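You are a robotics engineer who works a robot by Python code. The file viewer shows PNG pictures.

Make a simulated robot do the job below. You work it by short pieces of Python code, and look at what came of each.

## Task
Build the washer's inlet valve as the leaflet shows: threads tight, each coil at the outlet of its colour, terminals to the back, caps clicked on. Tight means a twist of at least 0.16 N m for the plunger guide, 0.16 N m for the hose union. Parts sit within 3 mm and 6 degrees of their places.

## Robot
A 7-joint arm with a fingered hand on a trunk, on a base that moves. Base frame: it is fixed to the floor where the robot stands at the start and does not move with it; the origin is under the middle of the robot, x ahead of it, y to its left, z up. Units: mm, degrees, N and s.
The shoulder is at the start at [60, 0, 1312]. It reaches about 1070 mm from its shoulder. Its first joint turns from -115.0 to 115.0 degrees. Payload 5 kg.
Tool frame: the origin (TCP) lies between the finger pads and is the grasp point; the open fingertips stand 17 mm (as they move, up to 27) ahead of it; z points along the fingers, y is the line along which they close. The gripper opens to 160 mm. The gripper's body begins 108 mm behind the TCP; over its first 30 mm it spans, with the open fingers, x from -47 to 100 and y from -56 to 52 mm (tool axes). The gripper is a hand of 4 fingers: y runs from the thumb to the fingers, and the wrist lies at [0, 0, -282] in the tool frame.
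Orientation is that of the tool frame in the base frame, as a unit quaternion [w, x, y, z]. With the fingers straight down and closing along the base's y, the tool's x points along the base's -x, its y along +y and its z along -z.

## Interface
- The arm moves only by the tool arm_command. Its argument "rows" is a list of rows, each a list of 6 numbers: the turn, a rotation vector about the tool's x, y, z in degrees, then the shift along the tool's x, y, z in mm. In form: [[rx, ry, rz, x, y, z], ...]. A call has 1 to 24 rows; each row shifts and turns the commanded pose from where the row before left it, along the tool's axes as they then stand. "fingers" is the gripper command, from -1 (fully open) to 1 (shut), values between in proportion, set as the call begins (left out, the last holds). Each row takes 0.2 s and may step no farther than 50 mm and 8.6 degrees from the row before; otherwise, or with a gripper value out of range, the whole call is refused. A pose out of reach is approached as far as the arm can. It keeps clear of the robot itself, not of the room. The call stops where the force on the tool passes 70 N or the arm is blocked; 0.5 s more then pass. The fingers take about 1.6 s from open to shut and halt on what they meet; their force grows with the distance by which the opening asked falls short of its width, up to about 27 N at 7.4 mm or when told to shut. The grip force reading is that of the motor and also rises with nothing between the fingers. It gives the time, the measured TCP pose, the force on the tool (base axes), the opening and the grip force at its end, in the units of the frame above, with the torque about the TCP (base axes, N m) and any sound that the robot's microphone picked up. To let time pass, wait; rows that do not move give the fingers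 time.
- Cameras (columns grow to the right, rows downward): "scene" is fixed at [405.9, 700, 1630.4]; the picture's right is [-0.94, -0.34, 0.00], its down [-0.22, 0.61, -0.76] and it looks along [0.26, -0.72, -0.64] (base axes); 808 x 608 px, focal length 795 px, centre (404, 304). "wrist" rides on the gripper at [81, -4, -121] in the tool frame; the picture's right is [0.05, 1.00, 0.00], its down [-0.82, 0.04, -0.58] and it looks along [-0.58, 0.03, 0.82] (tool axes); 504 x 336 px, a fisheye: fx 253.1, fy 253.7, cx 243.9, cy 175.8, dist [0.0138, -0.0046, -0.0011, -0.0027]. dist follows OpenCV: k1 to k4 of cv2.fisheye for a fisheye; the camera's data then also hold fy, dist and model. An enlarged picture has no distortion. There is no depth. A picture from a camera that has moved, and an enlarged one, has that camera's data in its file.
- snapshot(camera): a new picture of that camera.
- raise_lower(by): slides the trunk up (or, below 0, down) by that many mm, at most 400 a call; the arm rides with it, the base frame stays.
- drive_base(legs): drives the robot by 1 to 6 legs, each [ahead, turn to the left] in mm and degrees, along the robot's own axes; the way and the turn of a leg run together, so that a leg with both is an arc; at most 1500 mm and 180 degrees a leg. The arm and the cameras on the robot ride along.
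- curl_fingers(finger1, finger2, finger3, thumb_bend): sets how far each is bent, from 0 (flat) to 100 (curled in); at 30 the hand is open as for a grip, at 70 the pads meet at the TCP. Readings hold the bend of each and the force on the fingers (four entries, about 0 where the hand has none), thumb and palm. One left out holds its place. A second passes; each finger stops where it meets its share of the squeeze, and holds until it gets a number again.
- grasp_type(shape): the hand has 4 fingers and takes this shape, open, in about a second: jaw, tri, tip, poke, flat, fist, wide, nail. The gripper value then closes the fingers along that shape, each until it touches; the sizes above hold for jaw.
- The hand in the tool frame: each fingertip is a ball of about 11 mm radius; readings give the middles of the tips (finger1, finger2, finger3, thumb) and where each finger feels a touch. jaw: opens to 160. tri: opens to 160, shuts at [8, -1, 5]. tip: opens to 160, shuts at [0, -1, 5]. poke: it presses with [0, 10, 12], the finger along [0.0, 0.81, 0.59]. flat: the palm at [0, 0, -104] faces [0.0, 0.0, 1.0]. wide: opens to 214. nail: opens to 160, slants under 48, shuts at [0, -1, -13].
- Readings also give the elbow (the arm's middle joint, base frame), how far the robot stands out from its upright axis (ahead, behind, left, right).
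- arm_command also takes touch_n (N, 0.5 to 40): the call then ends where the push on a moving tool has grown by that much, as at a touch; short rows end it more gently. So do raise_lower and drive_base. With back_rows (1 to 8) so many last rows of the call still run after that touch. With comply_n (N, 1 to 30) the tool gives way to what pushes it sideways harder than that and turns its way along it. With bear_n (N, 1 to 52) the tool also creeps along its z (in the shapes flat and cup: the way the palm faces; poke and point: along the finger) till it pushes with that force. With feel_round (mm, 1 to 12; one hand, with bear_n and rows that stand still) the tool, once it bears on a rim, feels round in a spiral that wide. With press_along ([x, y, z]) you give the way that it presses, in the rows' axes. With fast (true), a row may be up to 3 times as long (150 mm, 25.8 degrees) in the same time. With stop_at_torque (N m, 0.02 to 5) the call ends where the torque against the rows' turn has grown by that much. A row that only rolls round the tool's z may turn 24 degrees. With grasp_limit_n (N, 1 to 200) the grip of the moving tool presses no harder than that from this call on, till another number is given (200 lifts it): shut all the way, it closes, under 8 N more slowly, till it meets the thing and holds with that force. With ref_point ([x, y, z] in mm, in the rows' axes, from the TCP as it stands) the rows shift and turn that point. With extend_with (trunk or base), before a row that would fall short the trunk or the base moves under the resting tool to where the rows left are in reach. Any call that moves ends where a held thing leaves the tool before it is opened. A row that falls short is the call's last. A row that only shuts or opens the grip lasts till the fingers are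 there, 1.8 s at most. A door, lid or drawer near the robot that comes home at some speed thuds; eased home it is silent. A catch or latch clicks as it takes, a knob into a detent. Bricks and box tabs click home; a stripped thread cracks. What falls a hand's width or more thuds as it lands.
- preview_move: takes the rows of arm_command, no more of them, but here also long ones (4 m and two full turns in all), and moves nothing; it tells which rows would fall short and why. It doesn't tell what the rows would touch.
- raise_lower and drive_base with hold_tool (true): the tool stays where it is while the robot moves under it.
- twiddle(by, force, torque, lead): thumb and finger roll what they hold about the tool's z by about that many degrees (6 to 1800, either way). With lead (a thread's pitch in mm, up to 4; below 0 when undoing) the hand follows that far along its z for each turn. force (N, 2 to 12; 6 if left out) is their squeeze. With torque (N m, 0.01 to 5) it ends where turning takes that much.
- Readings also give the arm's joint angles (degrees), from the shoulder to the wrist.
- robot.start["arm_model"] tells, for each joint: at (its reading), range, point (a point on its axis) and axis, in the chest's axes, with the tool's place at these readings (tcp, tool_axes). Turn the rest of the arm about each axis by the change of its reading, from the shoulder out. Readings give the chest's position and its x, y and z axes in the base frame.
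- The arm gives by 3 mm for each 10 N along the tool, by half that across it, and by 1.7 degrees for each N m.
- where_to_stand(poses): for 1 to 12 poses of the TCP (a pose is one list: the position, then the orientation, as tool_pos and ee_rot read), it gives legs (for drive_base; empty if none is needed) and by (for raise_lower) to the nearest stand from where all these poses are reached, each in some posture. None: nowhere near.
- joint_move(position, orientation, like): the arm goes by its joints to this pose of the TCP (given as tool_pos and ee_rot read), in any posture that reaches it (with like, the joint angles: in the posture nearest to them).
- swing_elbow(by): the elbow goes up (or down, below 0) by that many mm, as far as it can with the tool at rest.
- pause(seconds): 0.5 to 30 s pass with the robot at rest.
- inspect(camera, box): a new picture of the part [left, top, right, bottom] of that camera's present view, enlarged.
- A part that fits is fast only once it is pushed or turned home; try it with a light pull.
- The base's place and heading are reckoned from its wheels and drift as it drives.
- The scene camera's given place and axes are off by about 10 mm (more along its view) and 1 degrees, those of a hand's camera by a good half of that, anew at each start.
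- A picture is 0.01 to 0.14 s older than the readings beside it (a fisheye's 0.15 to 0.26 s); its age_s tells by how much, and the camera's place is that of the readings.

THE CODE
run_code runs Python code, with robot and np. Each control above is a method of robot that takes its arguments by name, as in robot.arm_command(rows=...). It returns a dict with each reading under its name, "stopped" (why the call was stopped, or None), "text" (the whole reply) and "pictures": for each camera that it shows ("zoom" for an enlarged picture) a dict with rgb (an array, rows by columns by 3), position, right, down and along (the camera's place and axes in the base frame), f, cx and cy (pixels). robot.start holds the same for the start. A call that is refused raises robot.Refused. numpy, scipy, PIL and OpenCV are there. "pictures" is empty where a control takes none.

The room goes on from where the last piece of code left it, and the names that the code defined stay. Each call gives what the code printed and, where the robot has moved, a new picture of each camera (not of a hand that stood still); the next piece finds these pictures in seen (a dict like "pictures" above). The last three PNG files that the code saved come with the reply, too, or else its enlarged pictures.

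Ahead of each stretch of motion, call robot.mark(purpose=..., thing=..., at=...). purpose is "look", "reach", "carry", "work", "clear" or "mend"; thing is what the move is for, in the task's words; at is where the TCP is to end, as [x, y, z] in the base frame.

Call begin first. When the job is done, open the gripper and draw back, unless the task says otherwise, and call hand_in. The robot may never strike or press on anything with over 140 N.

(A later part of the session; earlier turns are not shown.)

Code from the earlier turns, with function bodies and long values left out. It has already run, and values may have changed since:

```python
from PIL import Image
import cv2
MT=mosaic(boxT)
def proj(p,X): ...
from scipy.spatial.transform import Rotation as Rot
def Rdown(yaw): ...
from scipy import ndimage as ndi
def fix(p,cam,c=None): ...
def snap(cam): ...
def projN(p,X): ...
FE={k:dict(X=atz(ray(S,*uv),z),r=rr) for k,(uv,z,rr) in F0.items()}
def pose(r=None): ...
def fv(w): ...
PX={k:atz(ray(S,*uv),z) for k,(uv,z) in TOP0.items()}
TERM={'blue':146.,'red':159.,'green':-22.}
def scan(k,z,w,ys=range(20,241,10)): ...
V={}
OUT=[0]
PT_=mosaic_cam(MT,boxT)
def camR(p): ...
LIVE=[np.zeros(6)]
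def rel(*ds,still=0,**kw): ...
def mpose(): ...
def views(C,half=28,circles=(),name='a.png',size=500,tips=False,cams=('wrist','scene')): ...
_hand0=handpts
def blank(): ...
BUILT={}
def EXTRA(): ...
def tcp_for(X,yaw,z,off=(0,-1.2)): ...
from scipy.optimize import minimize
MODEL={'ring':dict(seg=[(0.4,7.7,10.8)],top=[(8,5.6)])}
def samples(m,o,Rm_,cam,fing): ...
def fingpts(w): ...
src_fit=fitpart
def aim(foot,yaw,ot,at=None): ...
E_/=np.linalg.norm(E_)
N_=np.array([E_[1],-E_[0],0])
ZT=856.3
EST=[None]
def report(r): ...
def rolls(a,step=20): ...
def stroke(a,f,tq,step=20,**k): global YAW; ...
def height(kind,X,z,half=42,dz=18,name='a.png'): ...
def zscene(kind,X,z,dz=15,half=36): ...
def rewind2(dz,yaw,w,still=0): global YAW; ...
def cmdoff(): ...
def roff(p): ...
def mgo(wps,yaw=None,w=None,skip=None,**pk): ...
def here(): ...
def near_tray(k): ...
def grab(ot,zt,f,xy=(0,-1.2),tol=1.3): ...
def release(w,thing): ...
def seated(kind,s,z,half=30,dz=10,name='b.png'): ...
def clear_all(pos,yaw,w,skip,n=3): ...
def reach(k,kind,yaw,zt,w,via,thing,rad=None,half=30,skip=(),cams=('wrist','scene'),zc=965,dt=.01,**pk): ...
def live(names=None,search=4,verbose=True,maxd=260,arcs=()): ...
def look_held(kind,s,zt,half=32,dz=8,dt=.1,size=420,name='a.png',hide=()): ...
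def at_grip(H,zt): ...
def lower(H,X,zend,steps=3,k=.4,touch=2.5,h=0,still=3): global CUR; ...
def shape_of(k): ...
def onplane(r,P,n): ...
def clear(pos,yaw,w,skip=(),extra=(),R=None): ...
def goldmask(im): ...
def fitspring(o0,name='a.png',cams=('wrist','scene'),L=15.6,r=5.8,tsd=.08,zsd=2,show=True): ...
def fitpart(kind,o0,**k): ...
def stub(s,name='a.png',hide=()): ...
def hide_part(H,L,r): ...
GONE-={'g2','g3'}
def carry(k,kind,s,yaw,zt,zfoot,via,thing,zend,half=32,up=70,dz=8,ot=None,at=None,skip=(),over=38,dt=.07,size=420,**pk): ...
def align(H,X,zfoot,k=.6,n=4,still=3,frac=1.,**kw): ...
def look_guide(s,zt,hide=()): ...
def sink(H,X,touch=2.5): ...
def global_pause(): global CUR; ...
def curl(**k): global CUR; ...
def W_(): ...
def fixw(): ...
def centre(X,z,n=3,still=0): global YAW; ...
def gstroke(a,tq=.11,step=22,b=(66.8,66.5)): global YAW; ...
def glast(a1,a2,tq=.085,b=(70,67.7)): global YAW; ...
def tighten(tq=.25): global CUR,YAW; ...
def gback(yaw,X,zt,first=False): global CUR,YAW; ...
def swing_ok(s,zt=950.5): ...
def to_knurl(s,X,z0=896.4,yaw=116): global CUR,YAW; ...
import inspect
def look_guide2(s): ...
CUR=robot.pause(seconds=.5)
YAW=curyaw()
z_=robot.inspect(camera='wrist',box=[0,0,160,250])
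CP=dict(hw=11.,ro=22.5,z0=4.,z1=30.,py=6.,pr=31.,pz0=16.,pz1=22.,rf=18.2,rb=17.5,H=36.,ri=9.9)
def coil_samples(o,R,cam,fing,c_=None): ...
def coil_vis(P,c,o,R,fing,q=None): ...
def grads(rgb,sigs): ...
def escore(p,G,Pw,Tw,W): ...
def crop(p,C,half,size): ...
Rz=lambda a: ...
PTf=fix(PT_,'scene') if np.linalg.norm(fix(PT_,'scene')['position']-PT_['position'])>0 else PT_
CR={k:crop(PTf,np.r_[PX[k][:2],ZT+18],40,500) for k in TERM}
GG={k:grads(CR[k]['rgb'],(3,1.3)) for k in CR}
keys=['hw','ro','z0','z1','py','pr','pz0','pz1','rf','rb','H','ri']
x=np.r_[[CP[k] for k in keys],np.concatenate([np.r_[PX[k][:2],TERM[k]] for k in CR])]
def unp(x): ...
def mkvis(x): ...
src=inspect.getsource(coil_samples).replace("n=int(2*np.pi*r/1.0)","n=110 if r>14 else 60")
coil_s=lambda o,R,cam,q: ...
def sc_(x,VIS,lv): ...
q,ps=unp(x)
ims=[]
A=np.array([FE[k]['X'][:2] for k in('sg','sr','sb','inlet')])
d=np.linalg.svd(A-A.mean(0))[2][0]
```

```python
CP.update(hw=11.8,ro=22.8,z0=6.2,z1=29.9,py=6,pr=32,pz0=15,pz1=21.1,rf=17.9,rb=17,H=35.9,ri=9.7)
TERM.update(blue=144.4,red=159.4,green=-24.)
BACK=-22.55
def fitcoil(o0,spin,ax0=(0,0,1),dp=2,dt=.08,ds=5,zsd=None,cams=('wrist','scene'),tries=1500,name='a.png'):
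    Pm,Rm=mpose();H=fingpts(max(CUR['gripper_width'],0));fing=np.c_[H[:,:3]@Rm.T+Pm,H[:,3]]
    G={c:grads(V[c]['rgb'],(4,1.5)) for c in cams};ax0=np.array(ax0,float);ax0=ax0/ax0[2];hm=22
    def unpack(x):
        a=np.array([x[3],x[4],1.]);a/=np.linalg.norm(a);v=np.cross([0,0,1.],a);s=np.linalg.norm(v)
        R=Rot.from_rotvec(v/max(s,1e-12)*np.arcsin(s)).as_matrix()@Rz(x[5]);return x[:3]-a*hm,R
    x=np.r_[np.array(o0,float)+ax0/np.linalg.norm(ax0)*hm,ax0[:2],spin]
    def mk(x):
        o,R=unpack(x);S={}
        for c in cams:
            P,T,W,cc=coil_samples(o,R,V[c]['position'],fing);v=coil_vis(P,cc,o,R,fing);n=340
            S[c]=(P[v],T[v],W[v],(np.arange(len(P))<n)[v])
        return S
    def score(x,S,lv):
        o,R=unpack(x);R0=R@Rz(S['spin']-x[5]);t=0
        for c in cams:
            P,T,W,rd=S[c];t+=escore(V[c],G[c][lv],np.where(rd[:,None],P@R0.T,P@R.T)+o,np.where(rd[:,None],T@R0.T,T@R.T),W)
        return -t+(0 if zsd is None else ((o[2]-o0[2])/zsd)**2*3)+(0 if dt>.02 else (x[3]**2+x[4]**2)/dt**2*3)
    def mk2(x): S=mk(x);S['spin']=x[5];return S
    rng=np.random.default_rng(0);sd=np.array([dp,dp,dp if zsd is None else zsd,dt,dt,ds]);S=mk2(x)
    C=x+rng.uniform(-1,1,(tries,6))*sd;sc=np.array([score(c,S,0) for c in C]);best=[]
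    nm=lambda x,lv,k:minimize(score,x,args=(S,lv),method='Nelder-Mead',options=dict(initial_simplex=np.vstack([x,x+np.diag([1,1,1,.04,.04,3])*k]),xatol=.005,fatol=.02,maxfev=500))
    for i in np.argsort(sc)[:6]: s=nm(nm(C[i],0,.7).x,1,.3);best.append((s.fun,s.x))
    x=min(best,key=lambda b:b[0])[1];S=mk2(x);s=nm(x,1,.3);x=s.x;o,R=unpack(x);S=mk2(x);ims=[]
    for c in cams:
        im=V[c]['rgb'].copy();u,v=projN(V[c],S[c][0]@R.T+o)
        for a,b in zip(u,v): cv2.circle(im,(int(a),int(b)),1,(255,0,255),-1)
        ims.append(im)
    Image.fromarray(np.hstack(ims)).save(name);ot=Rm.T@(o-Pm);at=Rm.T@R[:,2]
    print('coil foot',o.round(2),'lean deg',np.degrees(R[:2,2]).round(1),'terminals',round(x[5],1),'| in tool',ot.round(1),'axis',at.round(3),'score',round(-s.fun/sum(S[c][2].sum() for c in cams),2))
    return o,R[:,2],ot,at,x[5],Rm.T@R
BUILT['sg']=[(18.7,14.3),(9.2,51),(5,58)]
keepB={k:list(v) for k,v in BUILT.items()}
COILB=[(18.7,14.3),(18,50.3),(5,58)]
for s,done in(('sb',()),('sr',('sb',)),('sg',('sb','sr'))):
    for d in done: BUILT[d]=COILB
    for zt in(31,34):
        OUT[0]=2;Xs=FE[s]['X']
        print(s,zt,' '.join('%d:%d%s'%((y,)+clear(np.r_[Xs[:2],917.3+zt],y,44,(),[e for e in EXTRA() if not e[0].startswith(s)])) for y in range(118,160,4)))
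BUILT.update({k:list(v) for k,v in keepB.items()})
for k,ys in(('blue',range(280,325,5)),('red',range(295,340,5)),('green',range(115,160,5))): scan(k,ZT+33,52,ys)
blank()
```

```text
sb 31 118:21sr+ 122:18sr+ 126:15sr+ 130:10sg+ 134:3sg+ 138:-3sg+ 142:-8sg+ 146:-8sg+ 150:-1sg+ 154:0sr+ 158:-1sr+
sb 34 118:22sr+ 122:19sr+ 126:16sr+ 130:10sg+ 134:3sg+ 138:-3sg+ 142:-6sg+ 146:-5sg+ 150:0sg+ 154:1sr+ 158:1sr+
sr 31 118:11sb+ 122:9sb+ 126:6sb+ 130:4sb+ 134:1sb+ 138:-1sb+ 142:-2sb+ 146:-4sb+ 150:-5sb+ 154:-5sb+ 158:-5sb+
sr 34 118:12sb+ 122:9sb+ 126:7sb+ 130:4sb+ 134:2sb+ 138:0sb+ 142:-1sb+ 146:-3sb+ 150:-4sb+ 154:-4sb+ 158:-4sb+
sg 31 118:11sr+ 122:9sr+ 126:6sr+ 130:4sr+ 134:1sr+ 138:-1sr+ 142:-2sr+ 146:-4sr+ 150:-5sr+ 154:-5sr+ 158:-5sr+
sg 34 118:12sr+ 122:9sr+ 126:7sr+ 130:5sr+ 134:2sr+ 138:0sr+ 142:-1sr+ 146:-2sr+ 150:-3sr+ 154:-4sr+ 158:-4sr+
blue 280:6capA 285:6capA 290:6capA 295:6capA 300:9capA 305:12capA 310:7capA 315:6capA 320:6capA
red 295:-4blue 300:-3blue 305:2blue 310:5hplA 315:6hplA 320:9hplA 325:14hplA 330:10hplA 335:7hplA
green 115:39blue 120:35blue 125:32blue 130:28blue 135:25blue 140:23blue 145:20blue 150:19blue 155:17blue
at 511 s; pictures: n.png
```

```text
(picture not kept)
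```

```python
for s,done in(('sg',()),('sr',('sg',)),('sb',('sg','sr'))):
    for d in done: BUILT[d]=COILB
    for w in(32,42):
        OUT[0]=2;Xs=FE[s]['X']
        print(s,w,' '.join('%d:%d%s'%((y,)+clear(np.r_[Xs[:2],917.3+34],y,w,(),[e for e in EXTRA() if not e[0].startswith(s)])) for y in range(122,150,3)))
BUILT.update({k:list(v) for k,v in keepB.items()})
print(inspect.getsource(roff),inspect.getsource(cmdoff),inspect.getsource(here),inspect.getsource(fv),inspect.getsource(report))
for k,y in(('blue',298),('red',313),('green',129.5)):
    T=tcp_for(PX[k],y,ZT+34);print(k,robot.where_to_stand(poses=[list(map(float,T))+list(map(float,np.roll(Rot.from_matrix(Rdown(y)).as_quat(),1)))])['text'][:200])
blank()
```

```text
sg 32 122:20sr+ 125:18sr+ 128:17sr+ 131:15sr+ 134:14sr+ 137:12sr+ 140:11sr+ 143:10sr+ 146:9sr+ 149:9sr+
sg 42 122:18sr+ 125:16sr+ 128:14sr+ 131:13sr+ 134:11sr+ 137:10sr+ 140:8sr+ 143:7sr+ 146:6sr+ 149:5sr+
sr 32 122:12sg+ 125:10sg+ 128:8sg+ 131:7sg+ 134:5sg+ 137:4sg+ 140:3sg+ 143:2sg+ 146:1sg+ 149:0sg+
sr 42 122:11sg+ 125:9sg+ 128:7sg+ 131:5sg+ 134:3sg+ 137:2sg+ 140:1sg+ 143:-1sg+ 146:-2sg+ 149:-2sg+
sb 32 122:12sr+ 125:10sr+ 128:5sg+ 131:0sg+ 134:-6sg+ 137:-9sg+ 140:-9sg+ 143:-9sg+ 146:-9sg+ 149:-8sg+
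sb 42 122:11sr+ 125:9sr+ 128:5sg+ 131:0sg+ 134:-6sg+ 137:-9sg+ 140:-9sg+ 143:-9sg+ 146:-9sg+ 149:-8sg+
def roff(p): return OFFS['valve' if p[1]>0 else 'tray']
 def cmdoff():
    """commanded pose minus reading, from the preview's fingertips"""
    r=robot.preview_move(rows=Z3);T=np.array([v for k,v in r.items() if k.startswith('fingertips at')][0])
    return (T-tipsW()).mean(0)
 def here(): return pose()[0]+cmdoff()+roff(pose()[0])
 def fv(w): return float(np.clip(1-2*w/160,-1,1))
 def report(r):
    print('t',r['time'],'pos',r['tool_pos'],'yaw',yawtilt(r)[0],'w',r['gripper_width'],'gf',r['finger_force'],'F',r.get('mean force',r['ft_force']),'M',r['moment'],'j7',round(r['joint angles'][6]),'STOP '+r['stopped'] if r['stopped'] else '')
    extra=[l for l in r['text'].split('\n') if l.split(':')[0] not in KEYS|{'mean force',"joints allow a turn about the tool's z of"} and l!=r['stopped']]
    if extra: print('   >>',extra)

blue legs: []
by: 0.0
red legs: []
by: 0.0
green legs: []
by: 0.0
at 511 s; pictures: scene, wrist, n.png
```

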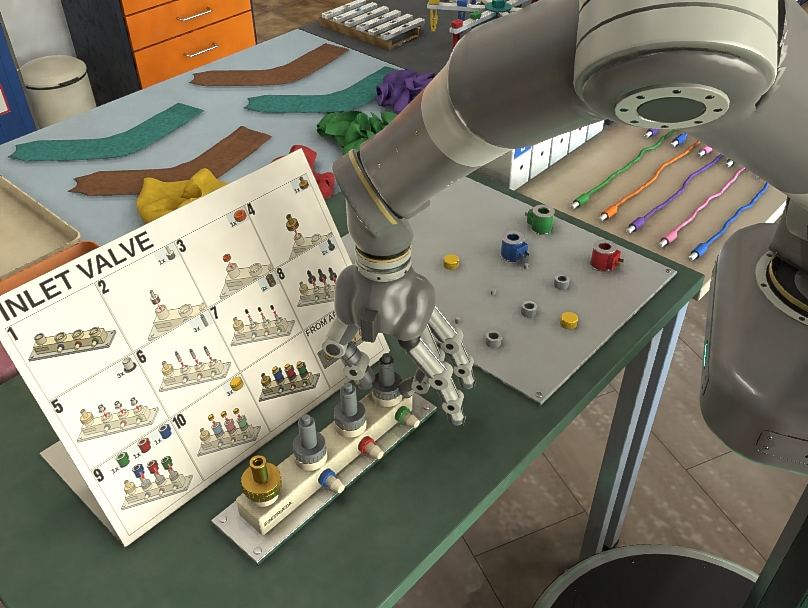

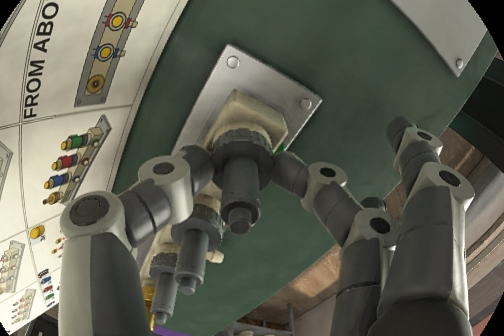

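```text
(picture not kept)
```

```python
def reach_coil(k,yaw,via,skip=(),zt=32,w=54,zc=965,rad=None,yawspan=(.1,.8)):
    T=tcp_for(PX[k],yaw,ZT+zt);robot.mark(purpose='reach',thing=k+' coil',at=T.round(1).tolist());OUT[0]=0
    mgo(list(via)+[np.r_[T[:2],zc],T],yaw=yaw,w=w,rad=rad or [25]+[110]*(len(via)-1)+[35],still=3,skip=(k,)+tuple(skip),yawspan=yawspan,endease=(.15,.3,.5,.75))
    live([n for n in FE if n not in GONE and FE[n]['X'][1]<0]);views(np.r_[PX[k][:2],ZT+22],half=42,size=480)
    return fitcoil(np.r_[PX[k][:2],ZT],TERM[k],dt=.01,zsd=.4)
release(44,'plunger guide')
H_=reach_coil('blue',298,[here()+[0,0,85],(590,-60,1000)],skip=('sg','sg+'),yawspan=(.1,.83))
print(cmdoff())
```

```text
t 512.5 pos [652.4, 71.9, 916.4] yaw 93.7 w 43.7 gf 0.1 F [-0.01, -0.13, -0.38] M [-0.01, 0.0, -0.01] j7 119 
clearance (29, 'capA', 31) of 32
t 517.8 pos [586.0, -227.0, 976.3] yaw 268.4 w 54.0 gf 0.1 F [0.3, -1.0, 0.1] M [0.03, -0.01, 0.04] j7 -55 
t 520.0 pos [582.9, -306.9, 888.7] yaw 297.8 w 54.2 gf 0.0 F [0.21, -0.14, -0.12] M [0.0, -0.01, 0.03] j7 -89 
Traceback (most recent call last):
  File "code145", line 7, in <module>
    H_=reach_coil('blue',298,[here()+[0,0,85],(590,-60,1000)],skip=('sg','sg+'),yawspan=(.1,.83))
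  File "code145", line 4, in reach_coil
    live([n for n in FE if n not in GONE and FE[n]['X'][1]<0]);views(np.r_[PX[k][:2],ZT+22],half=42,size=480)
    ~~~~^^^^^^^^^^^^^^^^^^^^^^^^^^^^^^^^^^^^^^^^^^^^^^^^^^^^^^
  File "code81", line 3, in live
    Rc=camR(base);prior=Rc.T@(pose()[0]+roff(pose()[0])-tool_from(base)[0])*.6
                                                        ~~~~~~~~~^^^^^^
  File "code33", line 6, in tool_from
    R=camR(p)@CR.T;return np.array(p['position'])-R@CT,R
              ^^^^
AttributeError: 'dict' object has no attribute 'T'
at 520 s; pictures: scene, wrist
```

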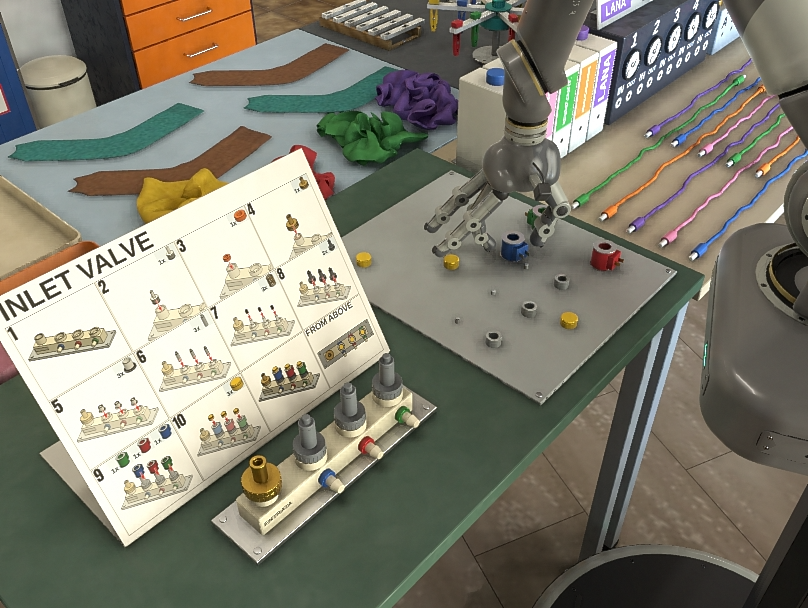

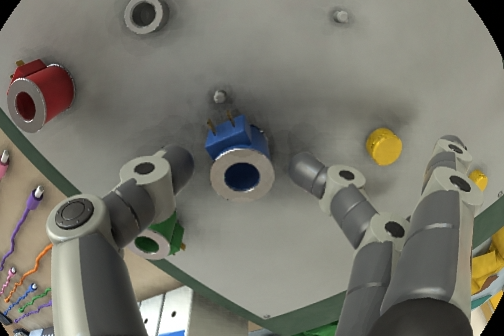

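```python
import linecache,re,dis,types
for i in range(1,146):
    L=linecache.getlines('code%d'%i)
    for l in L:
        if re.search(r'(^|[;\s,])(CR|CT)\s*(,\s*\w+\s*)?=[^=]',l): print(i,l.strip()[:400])
mine=set('CP CR GG keys x q ps ims A d src sc_ unp mkvis coil_s VIS lv rng_ ds s y i k o R P T W c vis im u v a b uv z_ f n m st PTf Rz crop grads escore BACK keepB COILB Xs zt w ys done L l'.split())
def gl(co):
    s={i.argval for i in dis.get_instructions(co) if i.opname=='LOAD_GLOBAL'}
    for c in co.co_consts:
        if isinstance(c,types.CodeType): s|=gl(c)
    return s
for n_,f_ in list(globals().items()):
    if isinstance(f_,types.FunctionType) and f_.__code__.co_filename.startswith('code') and int(f_.__code__.co_filename[4:])<138:
        h_=gl(f_.__code__)&mine
        if h_: print(n_,f_.__code__.co_filename,h_)
```

```text
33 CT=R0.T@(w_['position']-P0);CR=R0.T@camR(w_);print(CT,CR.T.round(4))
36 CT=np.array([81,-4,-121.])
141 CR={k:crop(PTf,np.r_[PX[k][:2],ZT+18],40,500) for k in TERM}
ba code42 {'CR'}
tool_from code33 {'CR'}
at 520 s; pictures: none, as the robot has not moved
```

```python
CR=pose(robot.start)[1].T@camR(robot.start['pictures']['wrist']);print(CR.T.round(4))
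k='blue'
live([n for n in FE if n not in GONE and FE[n]['X'][1]<0]);views(np.r_[PX[k][:2],ZT+22],half=42,size=480)
H_=fitcoil(np.r_[PX[k][:2],ZT],TERM[k],dt=.01,zsd=.4);print(cmdoff())
```

```text
[[ 0.0506  0.9987 -0.0014]
 [-0.8155  0.0405 -0.5773]
 [-0.5765  0.0303  0.8165]]
live {'red': 0.1, 'blue': 0.0, 'green': 0.1, 'capA': 0.1} tcp [ 582.4 -302.9  888.1] minus reading [-0.5  4.  -0.6] minus aim [-2.8  1.1 -0.2]
coil foot [ 584.25 -304.64  856.51] lean deg [-0.   0.2] terminals 144.8 | in tool [-2.4  0.6 31.6] axis [ 0.004  0.007 -1.   ] score 3.07
[-0.45705109  0.75820764 -1.15412667]
at 520 s; pictures: scene, wrist, a.png
```

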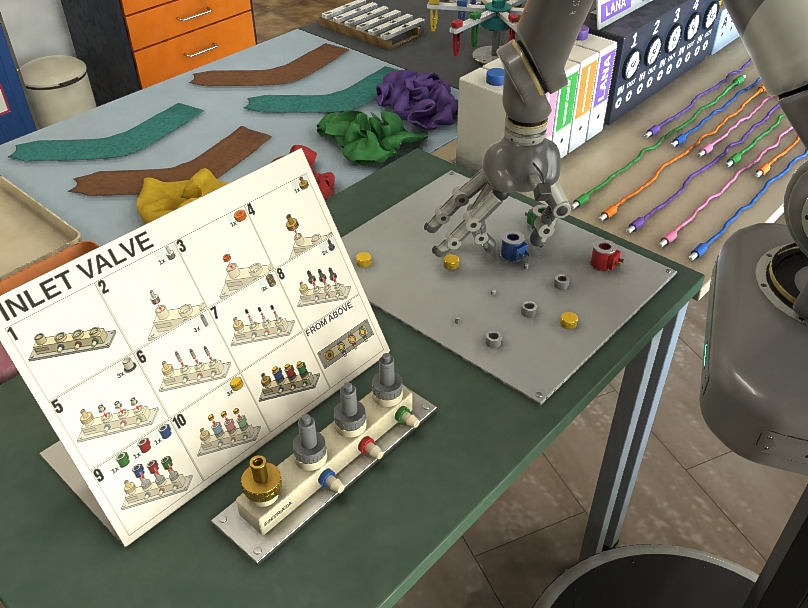

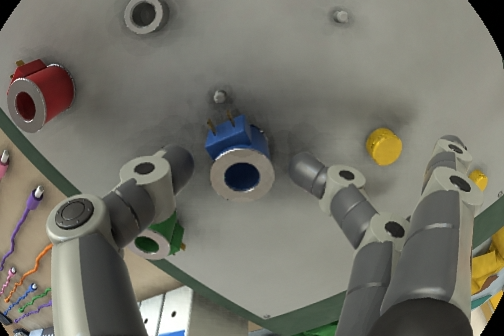

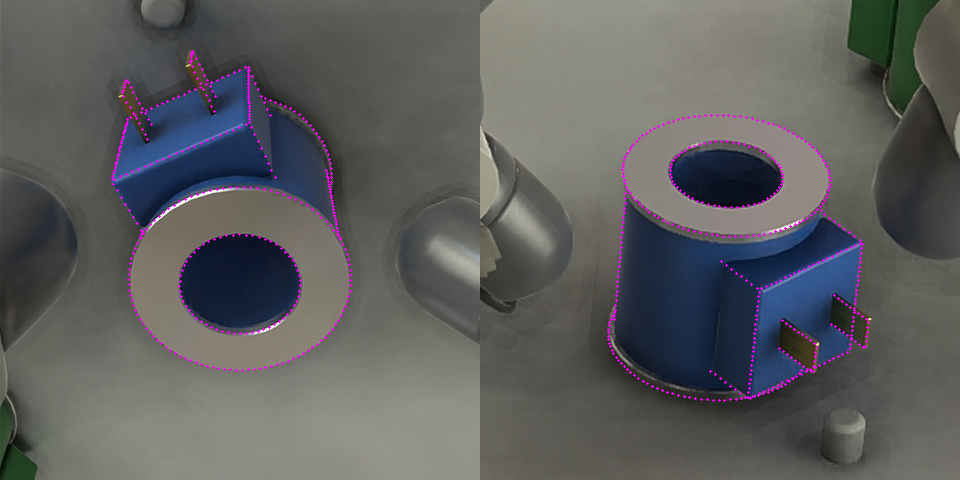

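```python
def look_coil(H,half=42,size=480,dz=22,**k):
    Pm,Rm=mpose();f=Pm+Rm@H[2];Rw=Rm@H[5];sp=np.degrees(np.arctan2(Rw[1,0],Rw[0,0]))
    views(f+[0,0,dz],half=half,size=size);return fitcoil(f,sp,ax0=Rw[:,2],**k)
grab(at_grip(H_,32),32,12,xy=(.2,-1.2),tol=1.2)
print(CUR['fingertips'])
live([n for n in FE if n not in GONE and FE[n]['X'][1]<0 and n!='blue'])
H_=(H_[0],H_[1],np.array([0,-1.2,32.]),H_[3],H_[4],H_[5])
HELD=look_coil(H_,dt=.05)
```

```text
t 520.6 pos [586.5, -307.4, 890.2] yaw 297.8 w 54.2 gf 0.0 F [0.1, -0.2, 0.1] M [0.02, -0.03, -0.04] j7 -89 
t 522.5 pos [586.2, -307.4, 889.7] yaw 297.8 w 30.7 gf 11.8 F [0.08, -0.13, 0.04] M [0.01, 0.01, 0.01] j7 -89 
   >> ['touch: [-, [0.5, 15.5, 6.6], -, [1.7, -17.5, 3.1]]']
[0.0, 9.9, 0.1, 0.0, 9.6, 0.1]
[[29.7, 110.6, -2.5], [0.0, 24.1, 5.8], [-30.1, 110.2, -2.7], [0.2, -26.3, 2.9]]
live {'red': 0.1, 'capA': 0.1} tcp [ 585.7 -303.6  888.8] minus reading [-0.5  3.8 -0.9] minus aim [0.3 0.6 0.3]
coil foot [ 584.65 -305.14  856.65] lean deg [0.7 1.8] terminals 144.1 | in tool [-0.9 -1.8 32.1] axis [ 0.022  0.031 -0.999] score 3.11
at 523 s; pictures: scene, wrist, a.png
```

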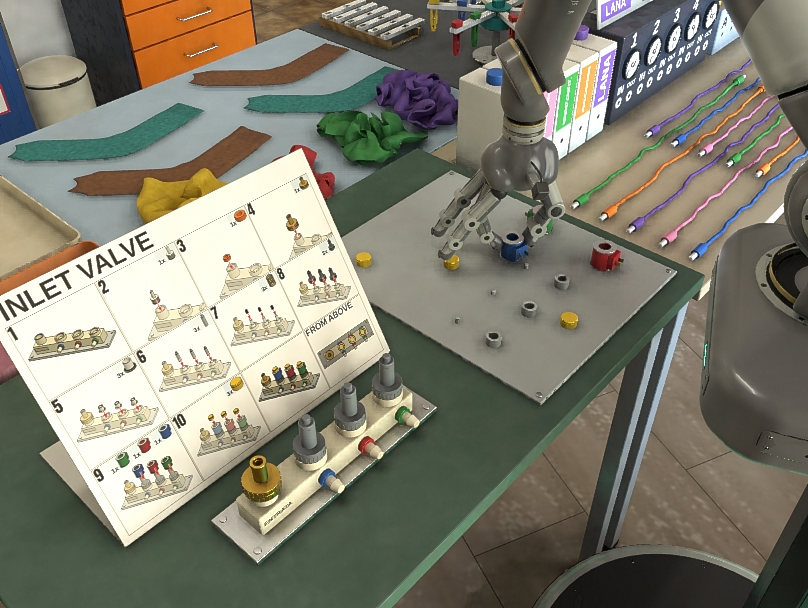

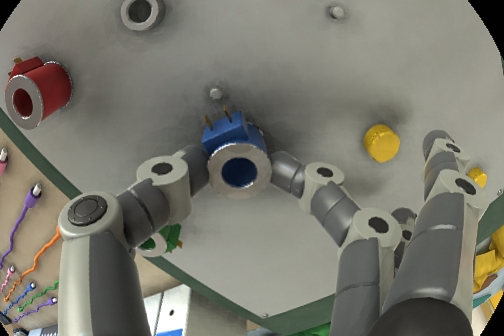

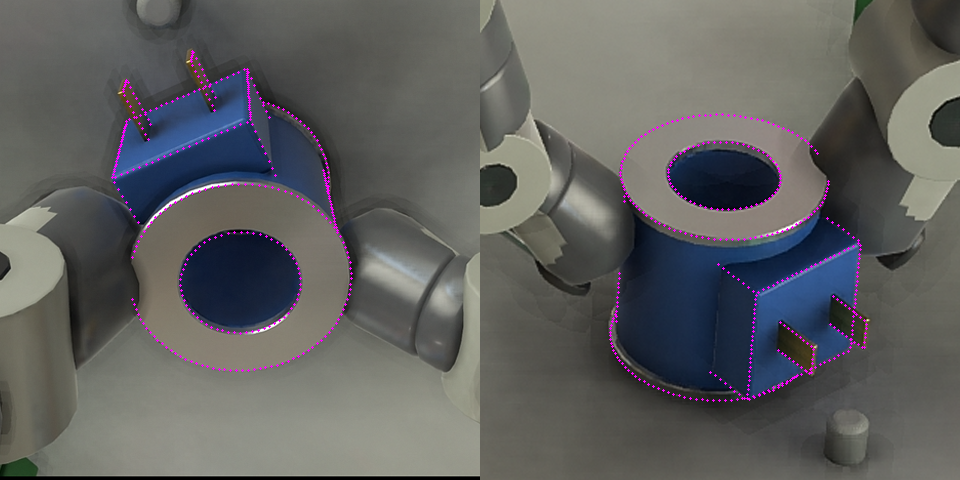

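```python
ZG=896.1
def shiftlive(d):
    Rc=camR(snap('wrist'));LIVE[0]=LIVE[0]+np.r_[0,0,0,Rc.T@np.array(d,float)];EST[0]=mpose()
def lockcoil(H,guides,name='b.png'):
    """shift of the hand camera that makes it agree with the scene camera on the coil and with the map on the guides"""
    Pm,Rm=mpose();o=Pm+Rm@H[2];R=Rm@H[5];F=fingpts(CUR['gripper_width']);fing=np.c_[F[:,:3]@Rm.T+Pm,F[:,3]]
    ps=V['scene'];P,T,W,c=coil_samples(o,R,ps['position'],fing);v=coil_vis(P,c,o,R,fing);Pc,Tc,Wc=P[v]@R.T+o,T[v]@R.T,W[v];Gs=grads(ps['rgb'],(4,1.5))
    hide=np.vstack([fing]+[np.r_[o+R@np.array(q),r] for q,r in(((0,0,5),18.5),((0,0,18),19),((0,0,31),18.5),((19,0,10),14),((19,0,25),14))]);keep=dict(V);GD=[]
    for s in guides:
        o2=np.r_[FE[s]['X'][:2],ZG];views(o2+[0,0,32],half=48,size=420,cams=('wrist',),name=name);p=V['wrist']
        P,T=samples(MODEL['guide'],o2,np.eye(3),p['position'],hide)
        if len(P): GD.append((p,grads(p['rgb'],(4,1.5)),P+o2,T))
    V.update(keep)
    f=lambda d,lv:-escore(ps,Gs[lv],Pc+d,Tc,Wc)-sum(escore(p,G[lv],P-d,T,1) for p,G,P,T in GD)+(d@d)*.5
    C=np.random.default_rng(0).uniform(-4,4,(2500,3));sc=[f(c,0) for c in C];best=[]
    nm=lambda x,lv,k:minimize(f,x,args=(lv,),method='Nelder-Mead',options=dict(initial_simplex=np.vstack([x,x+np.eye(3)*k]),xatol=.005,fatol=.02))
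    for i in np.argsort(sc)[:6]: r=nm(nm(C[i],0,.7).x,1,.3);best.append((r.fun,r.x))
    d=min(best,key=lambda b:b[0])[1];ims=[]
    for p,G,P,T in GD:
        im=p['rgb'].copy()
        for a,b in zip(*projN(p,P-d)): cv2.circle(im,(int(a),int(b)),1,(255,0,255),-1)
        ims.append(im)
    Image.fromarray(np.hstack(ims)).save(name);shiftlive(d);print('camera shift',d.round(2),[len(g[2]) for g in GD])
def see_coil(H,s,guides,dz=14):
    live([],verbose=False);Pm,Rm=mpose();f=Pm+Rm@H[2];Rw=Rm@H[5];sp=np.degrees(np.arctan2(Rw[1,0],Rw[0,0]))
    views(f+[0,0,dz],half=46,size=500);H=fitcoil(f,sp,ax0=Rw[:,2],cams=('wrist',),dt=.08,dp=1.5)
    lockcoil(H,guides);H=look_coil(H,half=46,size=500,dz=dz,dt=.03,dp=.8,ds=2,tries=500)
    print('to go',(FE[s]['X'][:2]-H[0][:2]).round(2),'turn',round((BACK-H[4]+180)%360-180,1),'commanded - reading',cmdoff().round(1));return H
def carry_coil(k,s,H,via,zfoot=967,yawspan=(.12,.85)):
    GONE.add(k);OUT[0]=2;X=FE[s]['X'];yaw=YAW+(BACK-H[4]);yaw=yaw-360*round((yaw-131)/360);print('yaw',yaw)
    T,tilt,_=aim([X[0],X[1],zfoot],yaw,H[2],None)
    robot.mark(purpose='carry',thing=k+' coil',at=np.r_[T[:2],949.5].round(1).tolist());P_=here();zc=T[2]+18
    mgo([np.r_[P_[:2],zc-15]]+[np.r_[v,zc+3] for v in via]+[np.r_[T[:2],zc],T],yaw=yaw,rad=[55]+[110]*len(via)+[17],still=3,skip=(s,s+'+'),ease=(.2,.45,.75),endease=(.1,.2,.4,.7),yawspan=yawspan)
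    print(CUR['finger forces'])
YAW=297.8
carry_coil('blue','sb',HELD,[(610,-40)])
HELD=see_coil(HELD,'sb',['sb','sr'])
```

```text
yaw 131.13135730074438
clearance (13, 'capA', 0) of 29
t 527.8 pos [669.4, 109.6, 1017.4] yaw 133.0 w 30.7 gf 12.1 F [-0.4, 0.0, -0.8] M [0.04, -0.01, -0.02] j7 104 
   >> ['touch: [-, [0.2, 15.9, 6.6], -, [1.2, -17.7, 2.8]]']
t 529.5 pos [703.5, 189.9, 1000.0] yaw 131.1 w 30.6 gf 12.2 F [-0.01, 0.22, -0.65] M [0.03, -0.01, 0.0] j7 112 
   >> ['touch: [-, [0.6, 15.6, 5.9], -, [1.6, -17.6, 2.4]]']
[0.0, 9.9, 0.1, 0.0, 9.8, 0.0]
coil foot [703.8  193.71 967.  ] lean deg [ 0.5 -3.2] terminals -22.3 | in tool [-0.9 -1.4 31.6] axis [ 0.051  0.03  -0.998] score 3.56
camera shift [0.66 0.53 0.31] [131, 395]
coil foot [704.57 194.14 967.33] lean deg [ 0.3 -3. ] terminals -22.4 | in tool [-0.8 -1.4 31.6] axis [ 0.045  0.03  -0.999] score 3.74
to go [-1.91  0.55] turn -0.2 commanded - reading [ 0.8  1.1 -1. ]
at 530 s; pictures: scene, wrist, b.png, a.png
```

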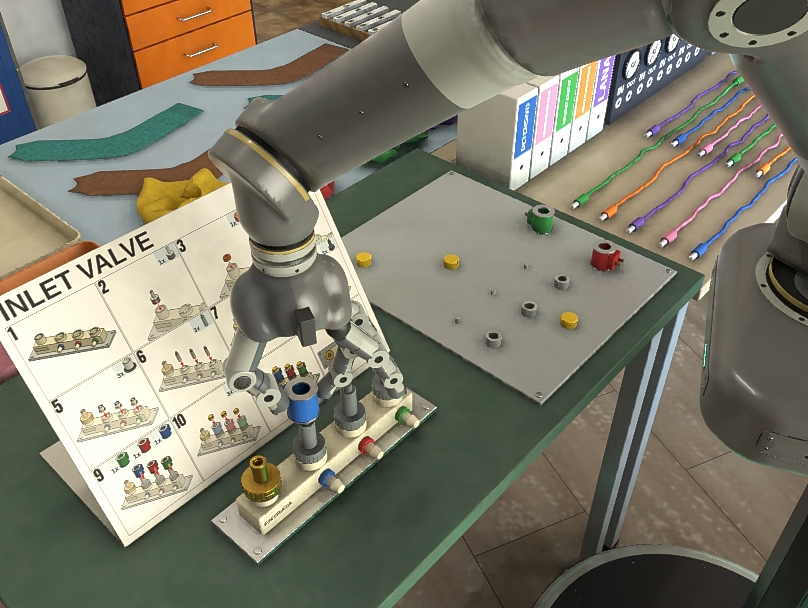

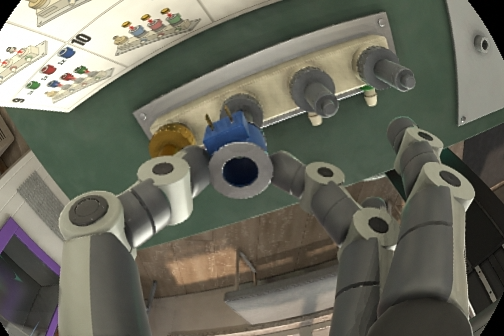

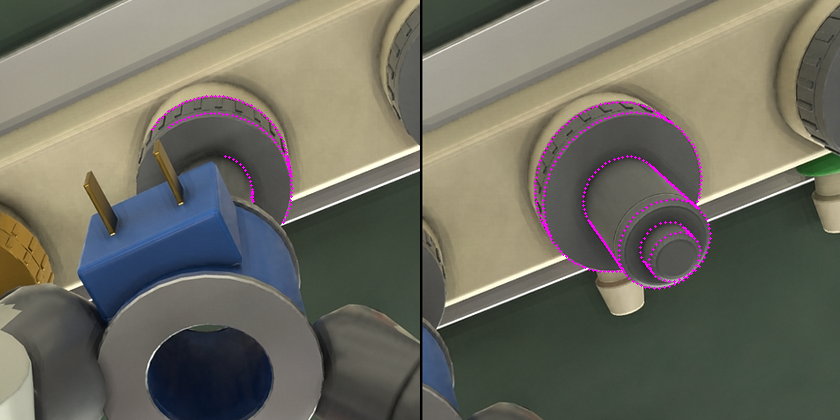

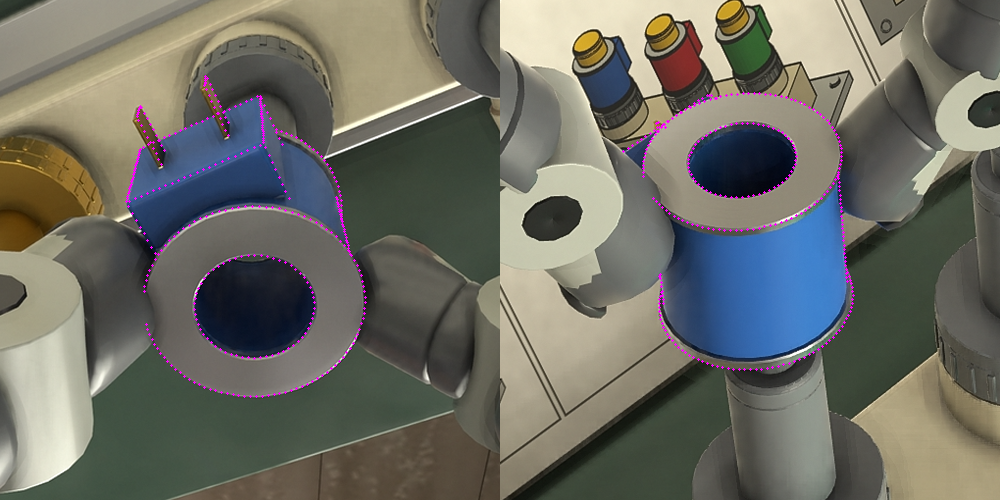

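```python
align(HELD,FE['sb']['X'],956.5)
HELD=see_coil(HELD,'sb',['sb','sr'])
```

```text
t 531.0 pos [701.8, 191.2, 990.6] yaw 130.9 w 30.6 gf 12.3 F [-0.02, -0.18, -0.73] M [0.03, 0.03, 0.0] j7 114 
   >> ['touch: [-, [0.7, 16.9, 6.4], -, [2.6, -17.8, 3.0]]']
coil foot [701.73 193.23 957.83] lean deg [ 0.4 -0.5] terminals -22.3 | in tool [-1.  -1.5 31.5] axis [ 0.053  0.032 -0.998] score 3.72
camera shift [-0.2   0.7  -0.97] [90, 396]
coil foot [701.68 193.85 956.85] lean deg [ 0.1 -0.4] terminals -22.4 | in tool [-0.8 -1.5 31.5] axis [ 0.048  0.033 -0.998] score 3.86
to go [0.98 0.85] turn -0.2 commanded - reading [ 0.1  0.9 -1.9]
at 531 s; pictures: scene, wrist, b.png, a.png
```

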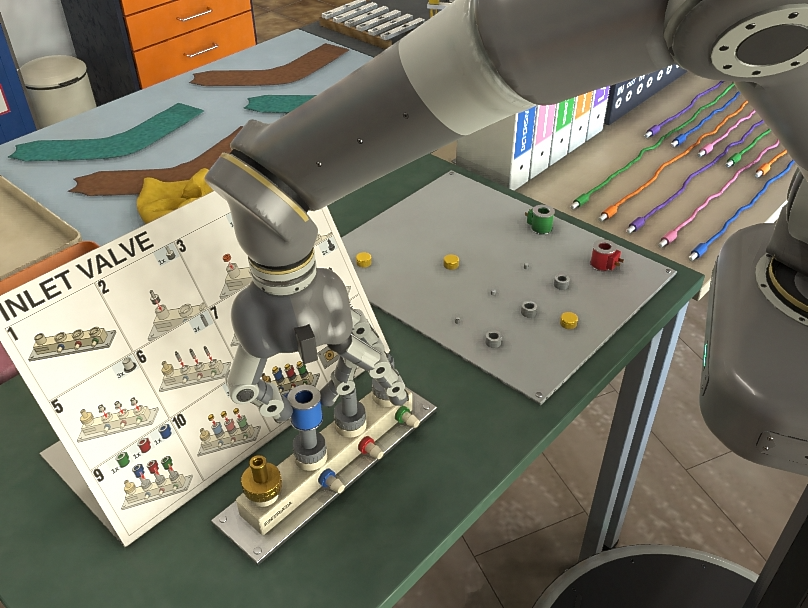

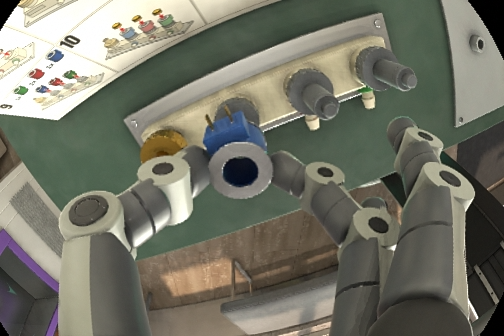

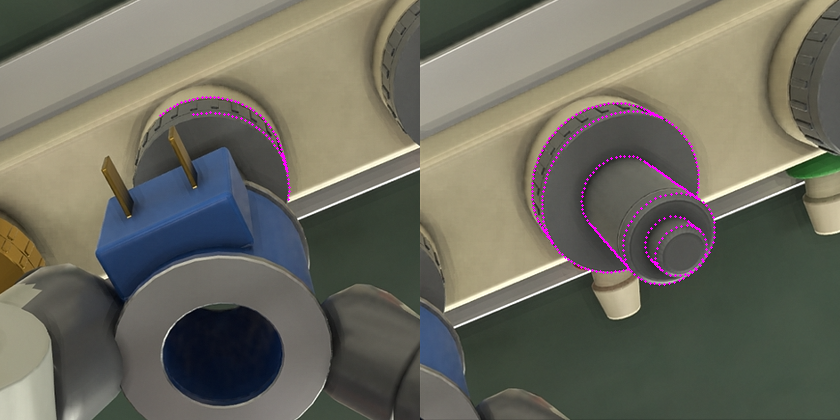

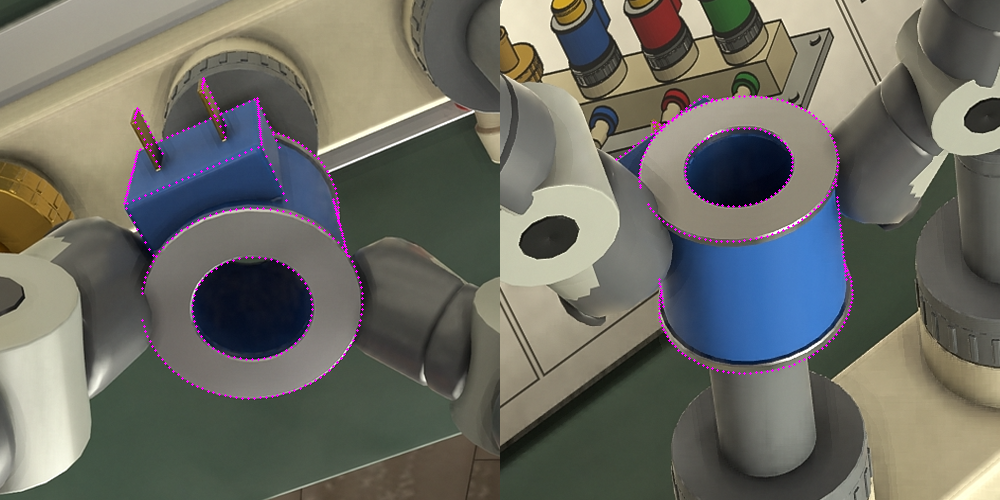

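```python
def slide_coil(H,s,touch=4,k=.5):
    X=FE[s]['X'];co=cmdoff();d=np.r_[X[:2]-H[0][:2],0]-k*np.clip(co,-2,2)*[1,1,0];dz=H[0][2]-915.3+min(co[2],0)*.5
    w=np.array([.15,.35,.5,.6]+[1]*6+[.8,.6,.4,.4,.4]);w=w/w.sum()*dz;z0=H[0][2];p0=CUR['tool_pos'][2]
    print('shift',d.round(2),clear(np.r_[X[:2],949],YAW,32,(),[e for e in EXTRA() if not e[0].startswith(s)],R=pose()[1]))
    rel(*[(d[0]*(i==0),d[1]*(i==0),-z) for i,z in enumerate(w)],touch_n=touch,still=2)
    global_pause();z=z0+CUR['tool_pos'][2]-p0;print('foot z about',round(z,1));return z
z=slide_coil(HELD,'sb')
HELD=see_coil(HELD,'sb',['sr'],dz=22)
```

```text
shift [0.94 0.4  0.  ] (9, 'sg+')
t 534.9 pos [701.8, 193.3, 948.8] yaw 130.9 w 30.4 gf 12.1 F [-1.59, 0.23, 2.12] M [0.0, 0.0, -0.04] j7 114 STOP stopped in row 17: the force on the tool changed by as much as was asked; the commanded pose now lies on the row's line, as far along as the tool got
   >> ['touch: [-, [1.2, 16.2, 6.2], -, [2.0, -18.0, 3.7]]']
   at rest F [-0.83, 0.06, 1.41] [701.8, 193.3, 948.9]
foot z about 915.1
coil foot [702.2  194.6  917.06] lean deg [ 0.6 -0.4] terminals -22.6 | in tool [-1.  -1.3 31.1] axis [ 0.055  0.028 -0.998] score 3.62
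camera shift [0.57 0.1  0.45] [389]
coil foot [702.89 194.61 917.33] lean deg [ 0.2 -0.1] terminals -22.4 | in tool [-0.8 -1.3 31.3] axis [ 0.047  0.029 -0.998] score 3.72
to go [-0.23  0.09] turn -0.1 commanded - reading [ 1.6 -1.  -0.5]
at 535 s; pictures: scene, wrist, b.png, a.png
```

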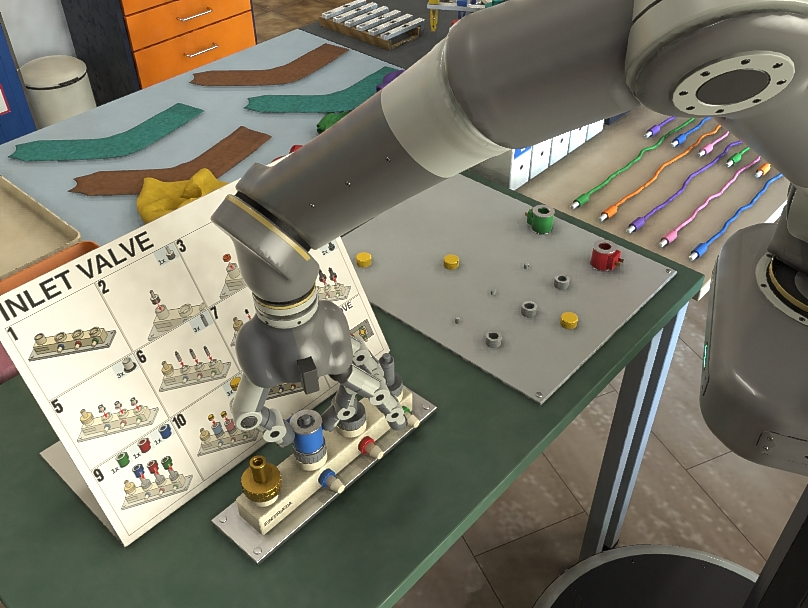

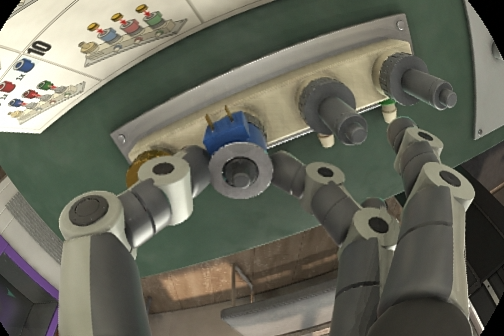

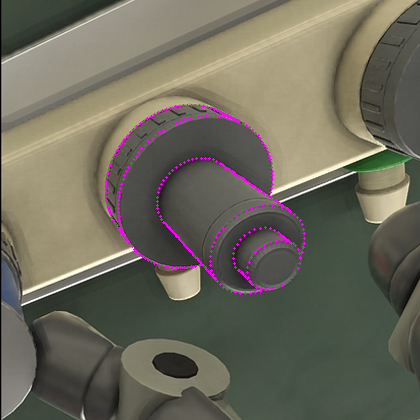

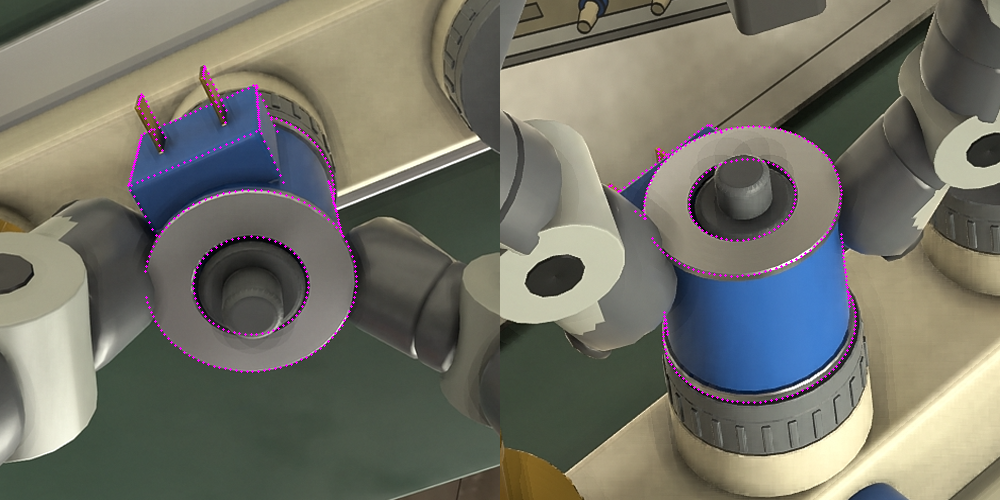

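```python
release(46,'blue coil');BUILT['sb']=COILB
H_=reach_coil('green',133.5,[here()+[0,0,62],(610,-40,1010)],skip=('sb','sb+'),rad=[22,110,35])
print(cmdoff())
```

```text
t 536.8 pos [702.0, 193.3, 948.5] yaw 130.9 w 45.3 gf 0.1 F [-0.05, 0.1, 0.57] M [-0.02, -0.01, 0.03] j7 114 
clearance (14, 'sr+', 0) of 20
t 541.5 pos [552.8, -397.1, 889.5] yaw 133.7 w 53.7 gf 0.0 F [0.34, -0.1, -0.17] M [0.03, -0.01, 0.01] j7 39 
live {'red': 0.2, 'green': 0.2, 'capA': 0.1} tcp [ 555.2 -395.2  887.7] minus reading [ 2.4  1.9 -1.8] minus aim [ 1.4 -1.7 -0.6]
coil foot [ 554.47 -392.6   856.56] lean deg [ 0.2 -0.1] terminals -25.8 | in tool [-2.3 -1.3 31.1] axis [ 0.003 -0.001 -1.   ] score 3.18
[ 0.92971147  1.44480803 -0.2       ]
at 542 s; pictures: scene, wrist, a.png
```

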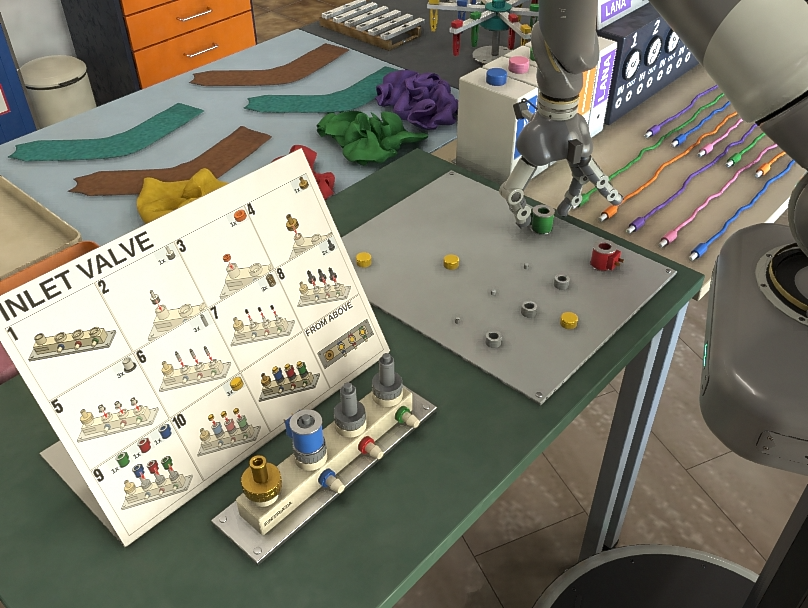

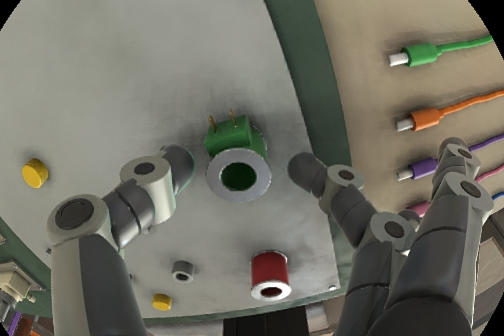

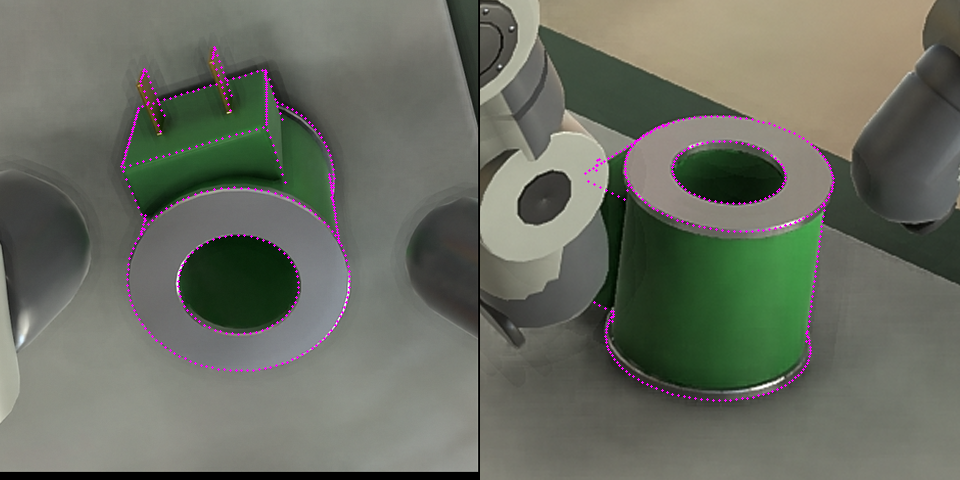

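```python
def carry_coil(k,s,H,via,zfoot=966,yawspan=(.12,.85)):
    GONE.add(k);OUT[0]=2;X=FE[s]['X'];yaw=YAW+(BACK-H[4]);yaw=yaw-360*round((yaw-131)/360);print('yaw',yaw)
    T,tilt,_=aim([X[0],X[1],zfoot],yaw,H[2]+[0,.3,-.5],H[3]+[.02,0,0])
    robot.mark(purpose='carry',thing=k+' coil',at=np.r_[T[:2],949].round(1).tolist());P_=here();zc=T[2]+18
    mgo([np.r_[P_[:2],zc-15]]+[np.r_[v,zc+3] for v in via]+[np.r_[T[:2],zc],T],yaw=yaw,tilt=tilt,rad=[55]+[110]*len(via)+[17],still=3,skip=(s,s+'+'),ease=(.2,.45,.75),endease=(.1,.2,.4,.7),yawspan=yawspan)
    print(CUR['finger forces'])
def pinch_coil(k,H_):
    grab(at_grip(H_,32),31.7,12,xy=(.1,-1.2),tol=1.2)
    live([n for n in FE if n not in GONE and FE[n]['X'][1]<0 and n!=k])
    return look_coil((H_[0],H_[1],np.array([0,-1.2,32.]),H_[3],H_[4],H_[5]),dt=.05)
HELD=pinch_coil('green',H_)
if 28<CUR['gripper_width']<34 and abs(HELD[2][0])<2.5 and np.hypot(*HELD[3][:2])<.08:
    carry_coil('green','sg',HELD,[(600,-90)])
    HELD=see_coil(HELD,'sg',['sg','sr'])
```

```text
t 542.2 pos [552.2, -394.9, 890.3] yaw 133.6 w 53.7 gf 0.1 F [0.2, 0.1, -0.7] M [0.01, -0.03, -0.01] j7 39 
t 543.7 pos [552.2, -394.9, 890.2] yaw 133.7 w 29.5 gf 11.6 F [-0.01, 0.12, -0.15] M [-0.03, 0.02, -0.01] j7 39 
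   >> ['touch: [-, [-1.1, 15.0, 6.1], -, [0.5, -19.1, 2.1]]']
[0.0, 8.2, 0.1, 0.1, 8.4, 0.0]
live {'red': 0.2, 'capA': 0.1} tcp [ 552.8 -393.   888.7] minus reading [ 0.6  1.9 -1.5] minus aim [-0.8  0.4  0.4]
coil foot [ 555.48 -392.54  856.53] lean deg [-1.4 -0.4] terminals -26.9 | in tool [ 1.5 -2.3 32.2] axis [-0.012  0.022 -1.   ] score 3.02
yaw 137.85757401200843
clearance (36, 'sr+', 17) of 18
t 548.0 pos [653.8, 73.4, 999.5] yaw 137.7 w 28.6 gf 12.5 F [-0.07, -0.08, -1.16] M [-0.02, -0.01, 0.01] j7 98 
   >> ['touch: [-, [-1.4, 15.3, 5.4], -, [0.7, -18.0, 2.8]]']
[0.0, 10.8, 0.0, 0.0, 11.0, 0.1]
coil foot [652.83  76.51 967.23] lean deg [ 1.8 -1.3] terminals -22.9 | in tool [-0.3 -1.7 31.6] axis [ 0.045  0.01  -0.999] score 3.51
camera shift [0.62 0.88 0.62] [123, 293]
coil foot [653.63  77.33 967.84] lean deg [ 1.5 -1.1] terminals -23.0 | in tool [-0.1 -1.8 31.6] axis [ 0.039  0.011 -0.999] score 3.84
to go [-0.83 -2.32] turn 0.4 commanded - reading [-1.3 -1.5  0.4]
at 548 s; pictures: scene, wrist, b.png, a.png
```

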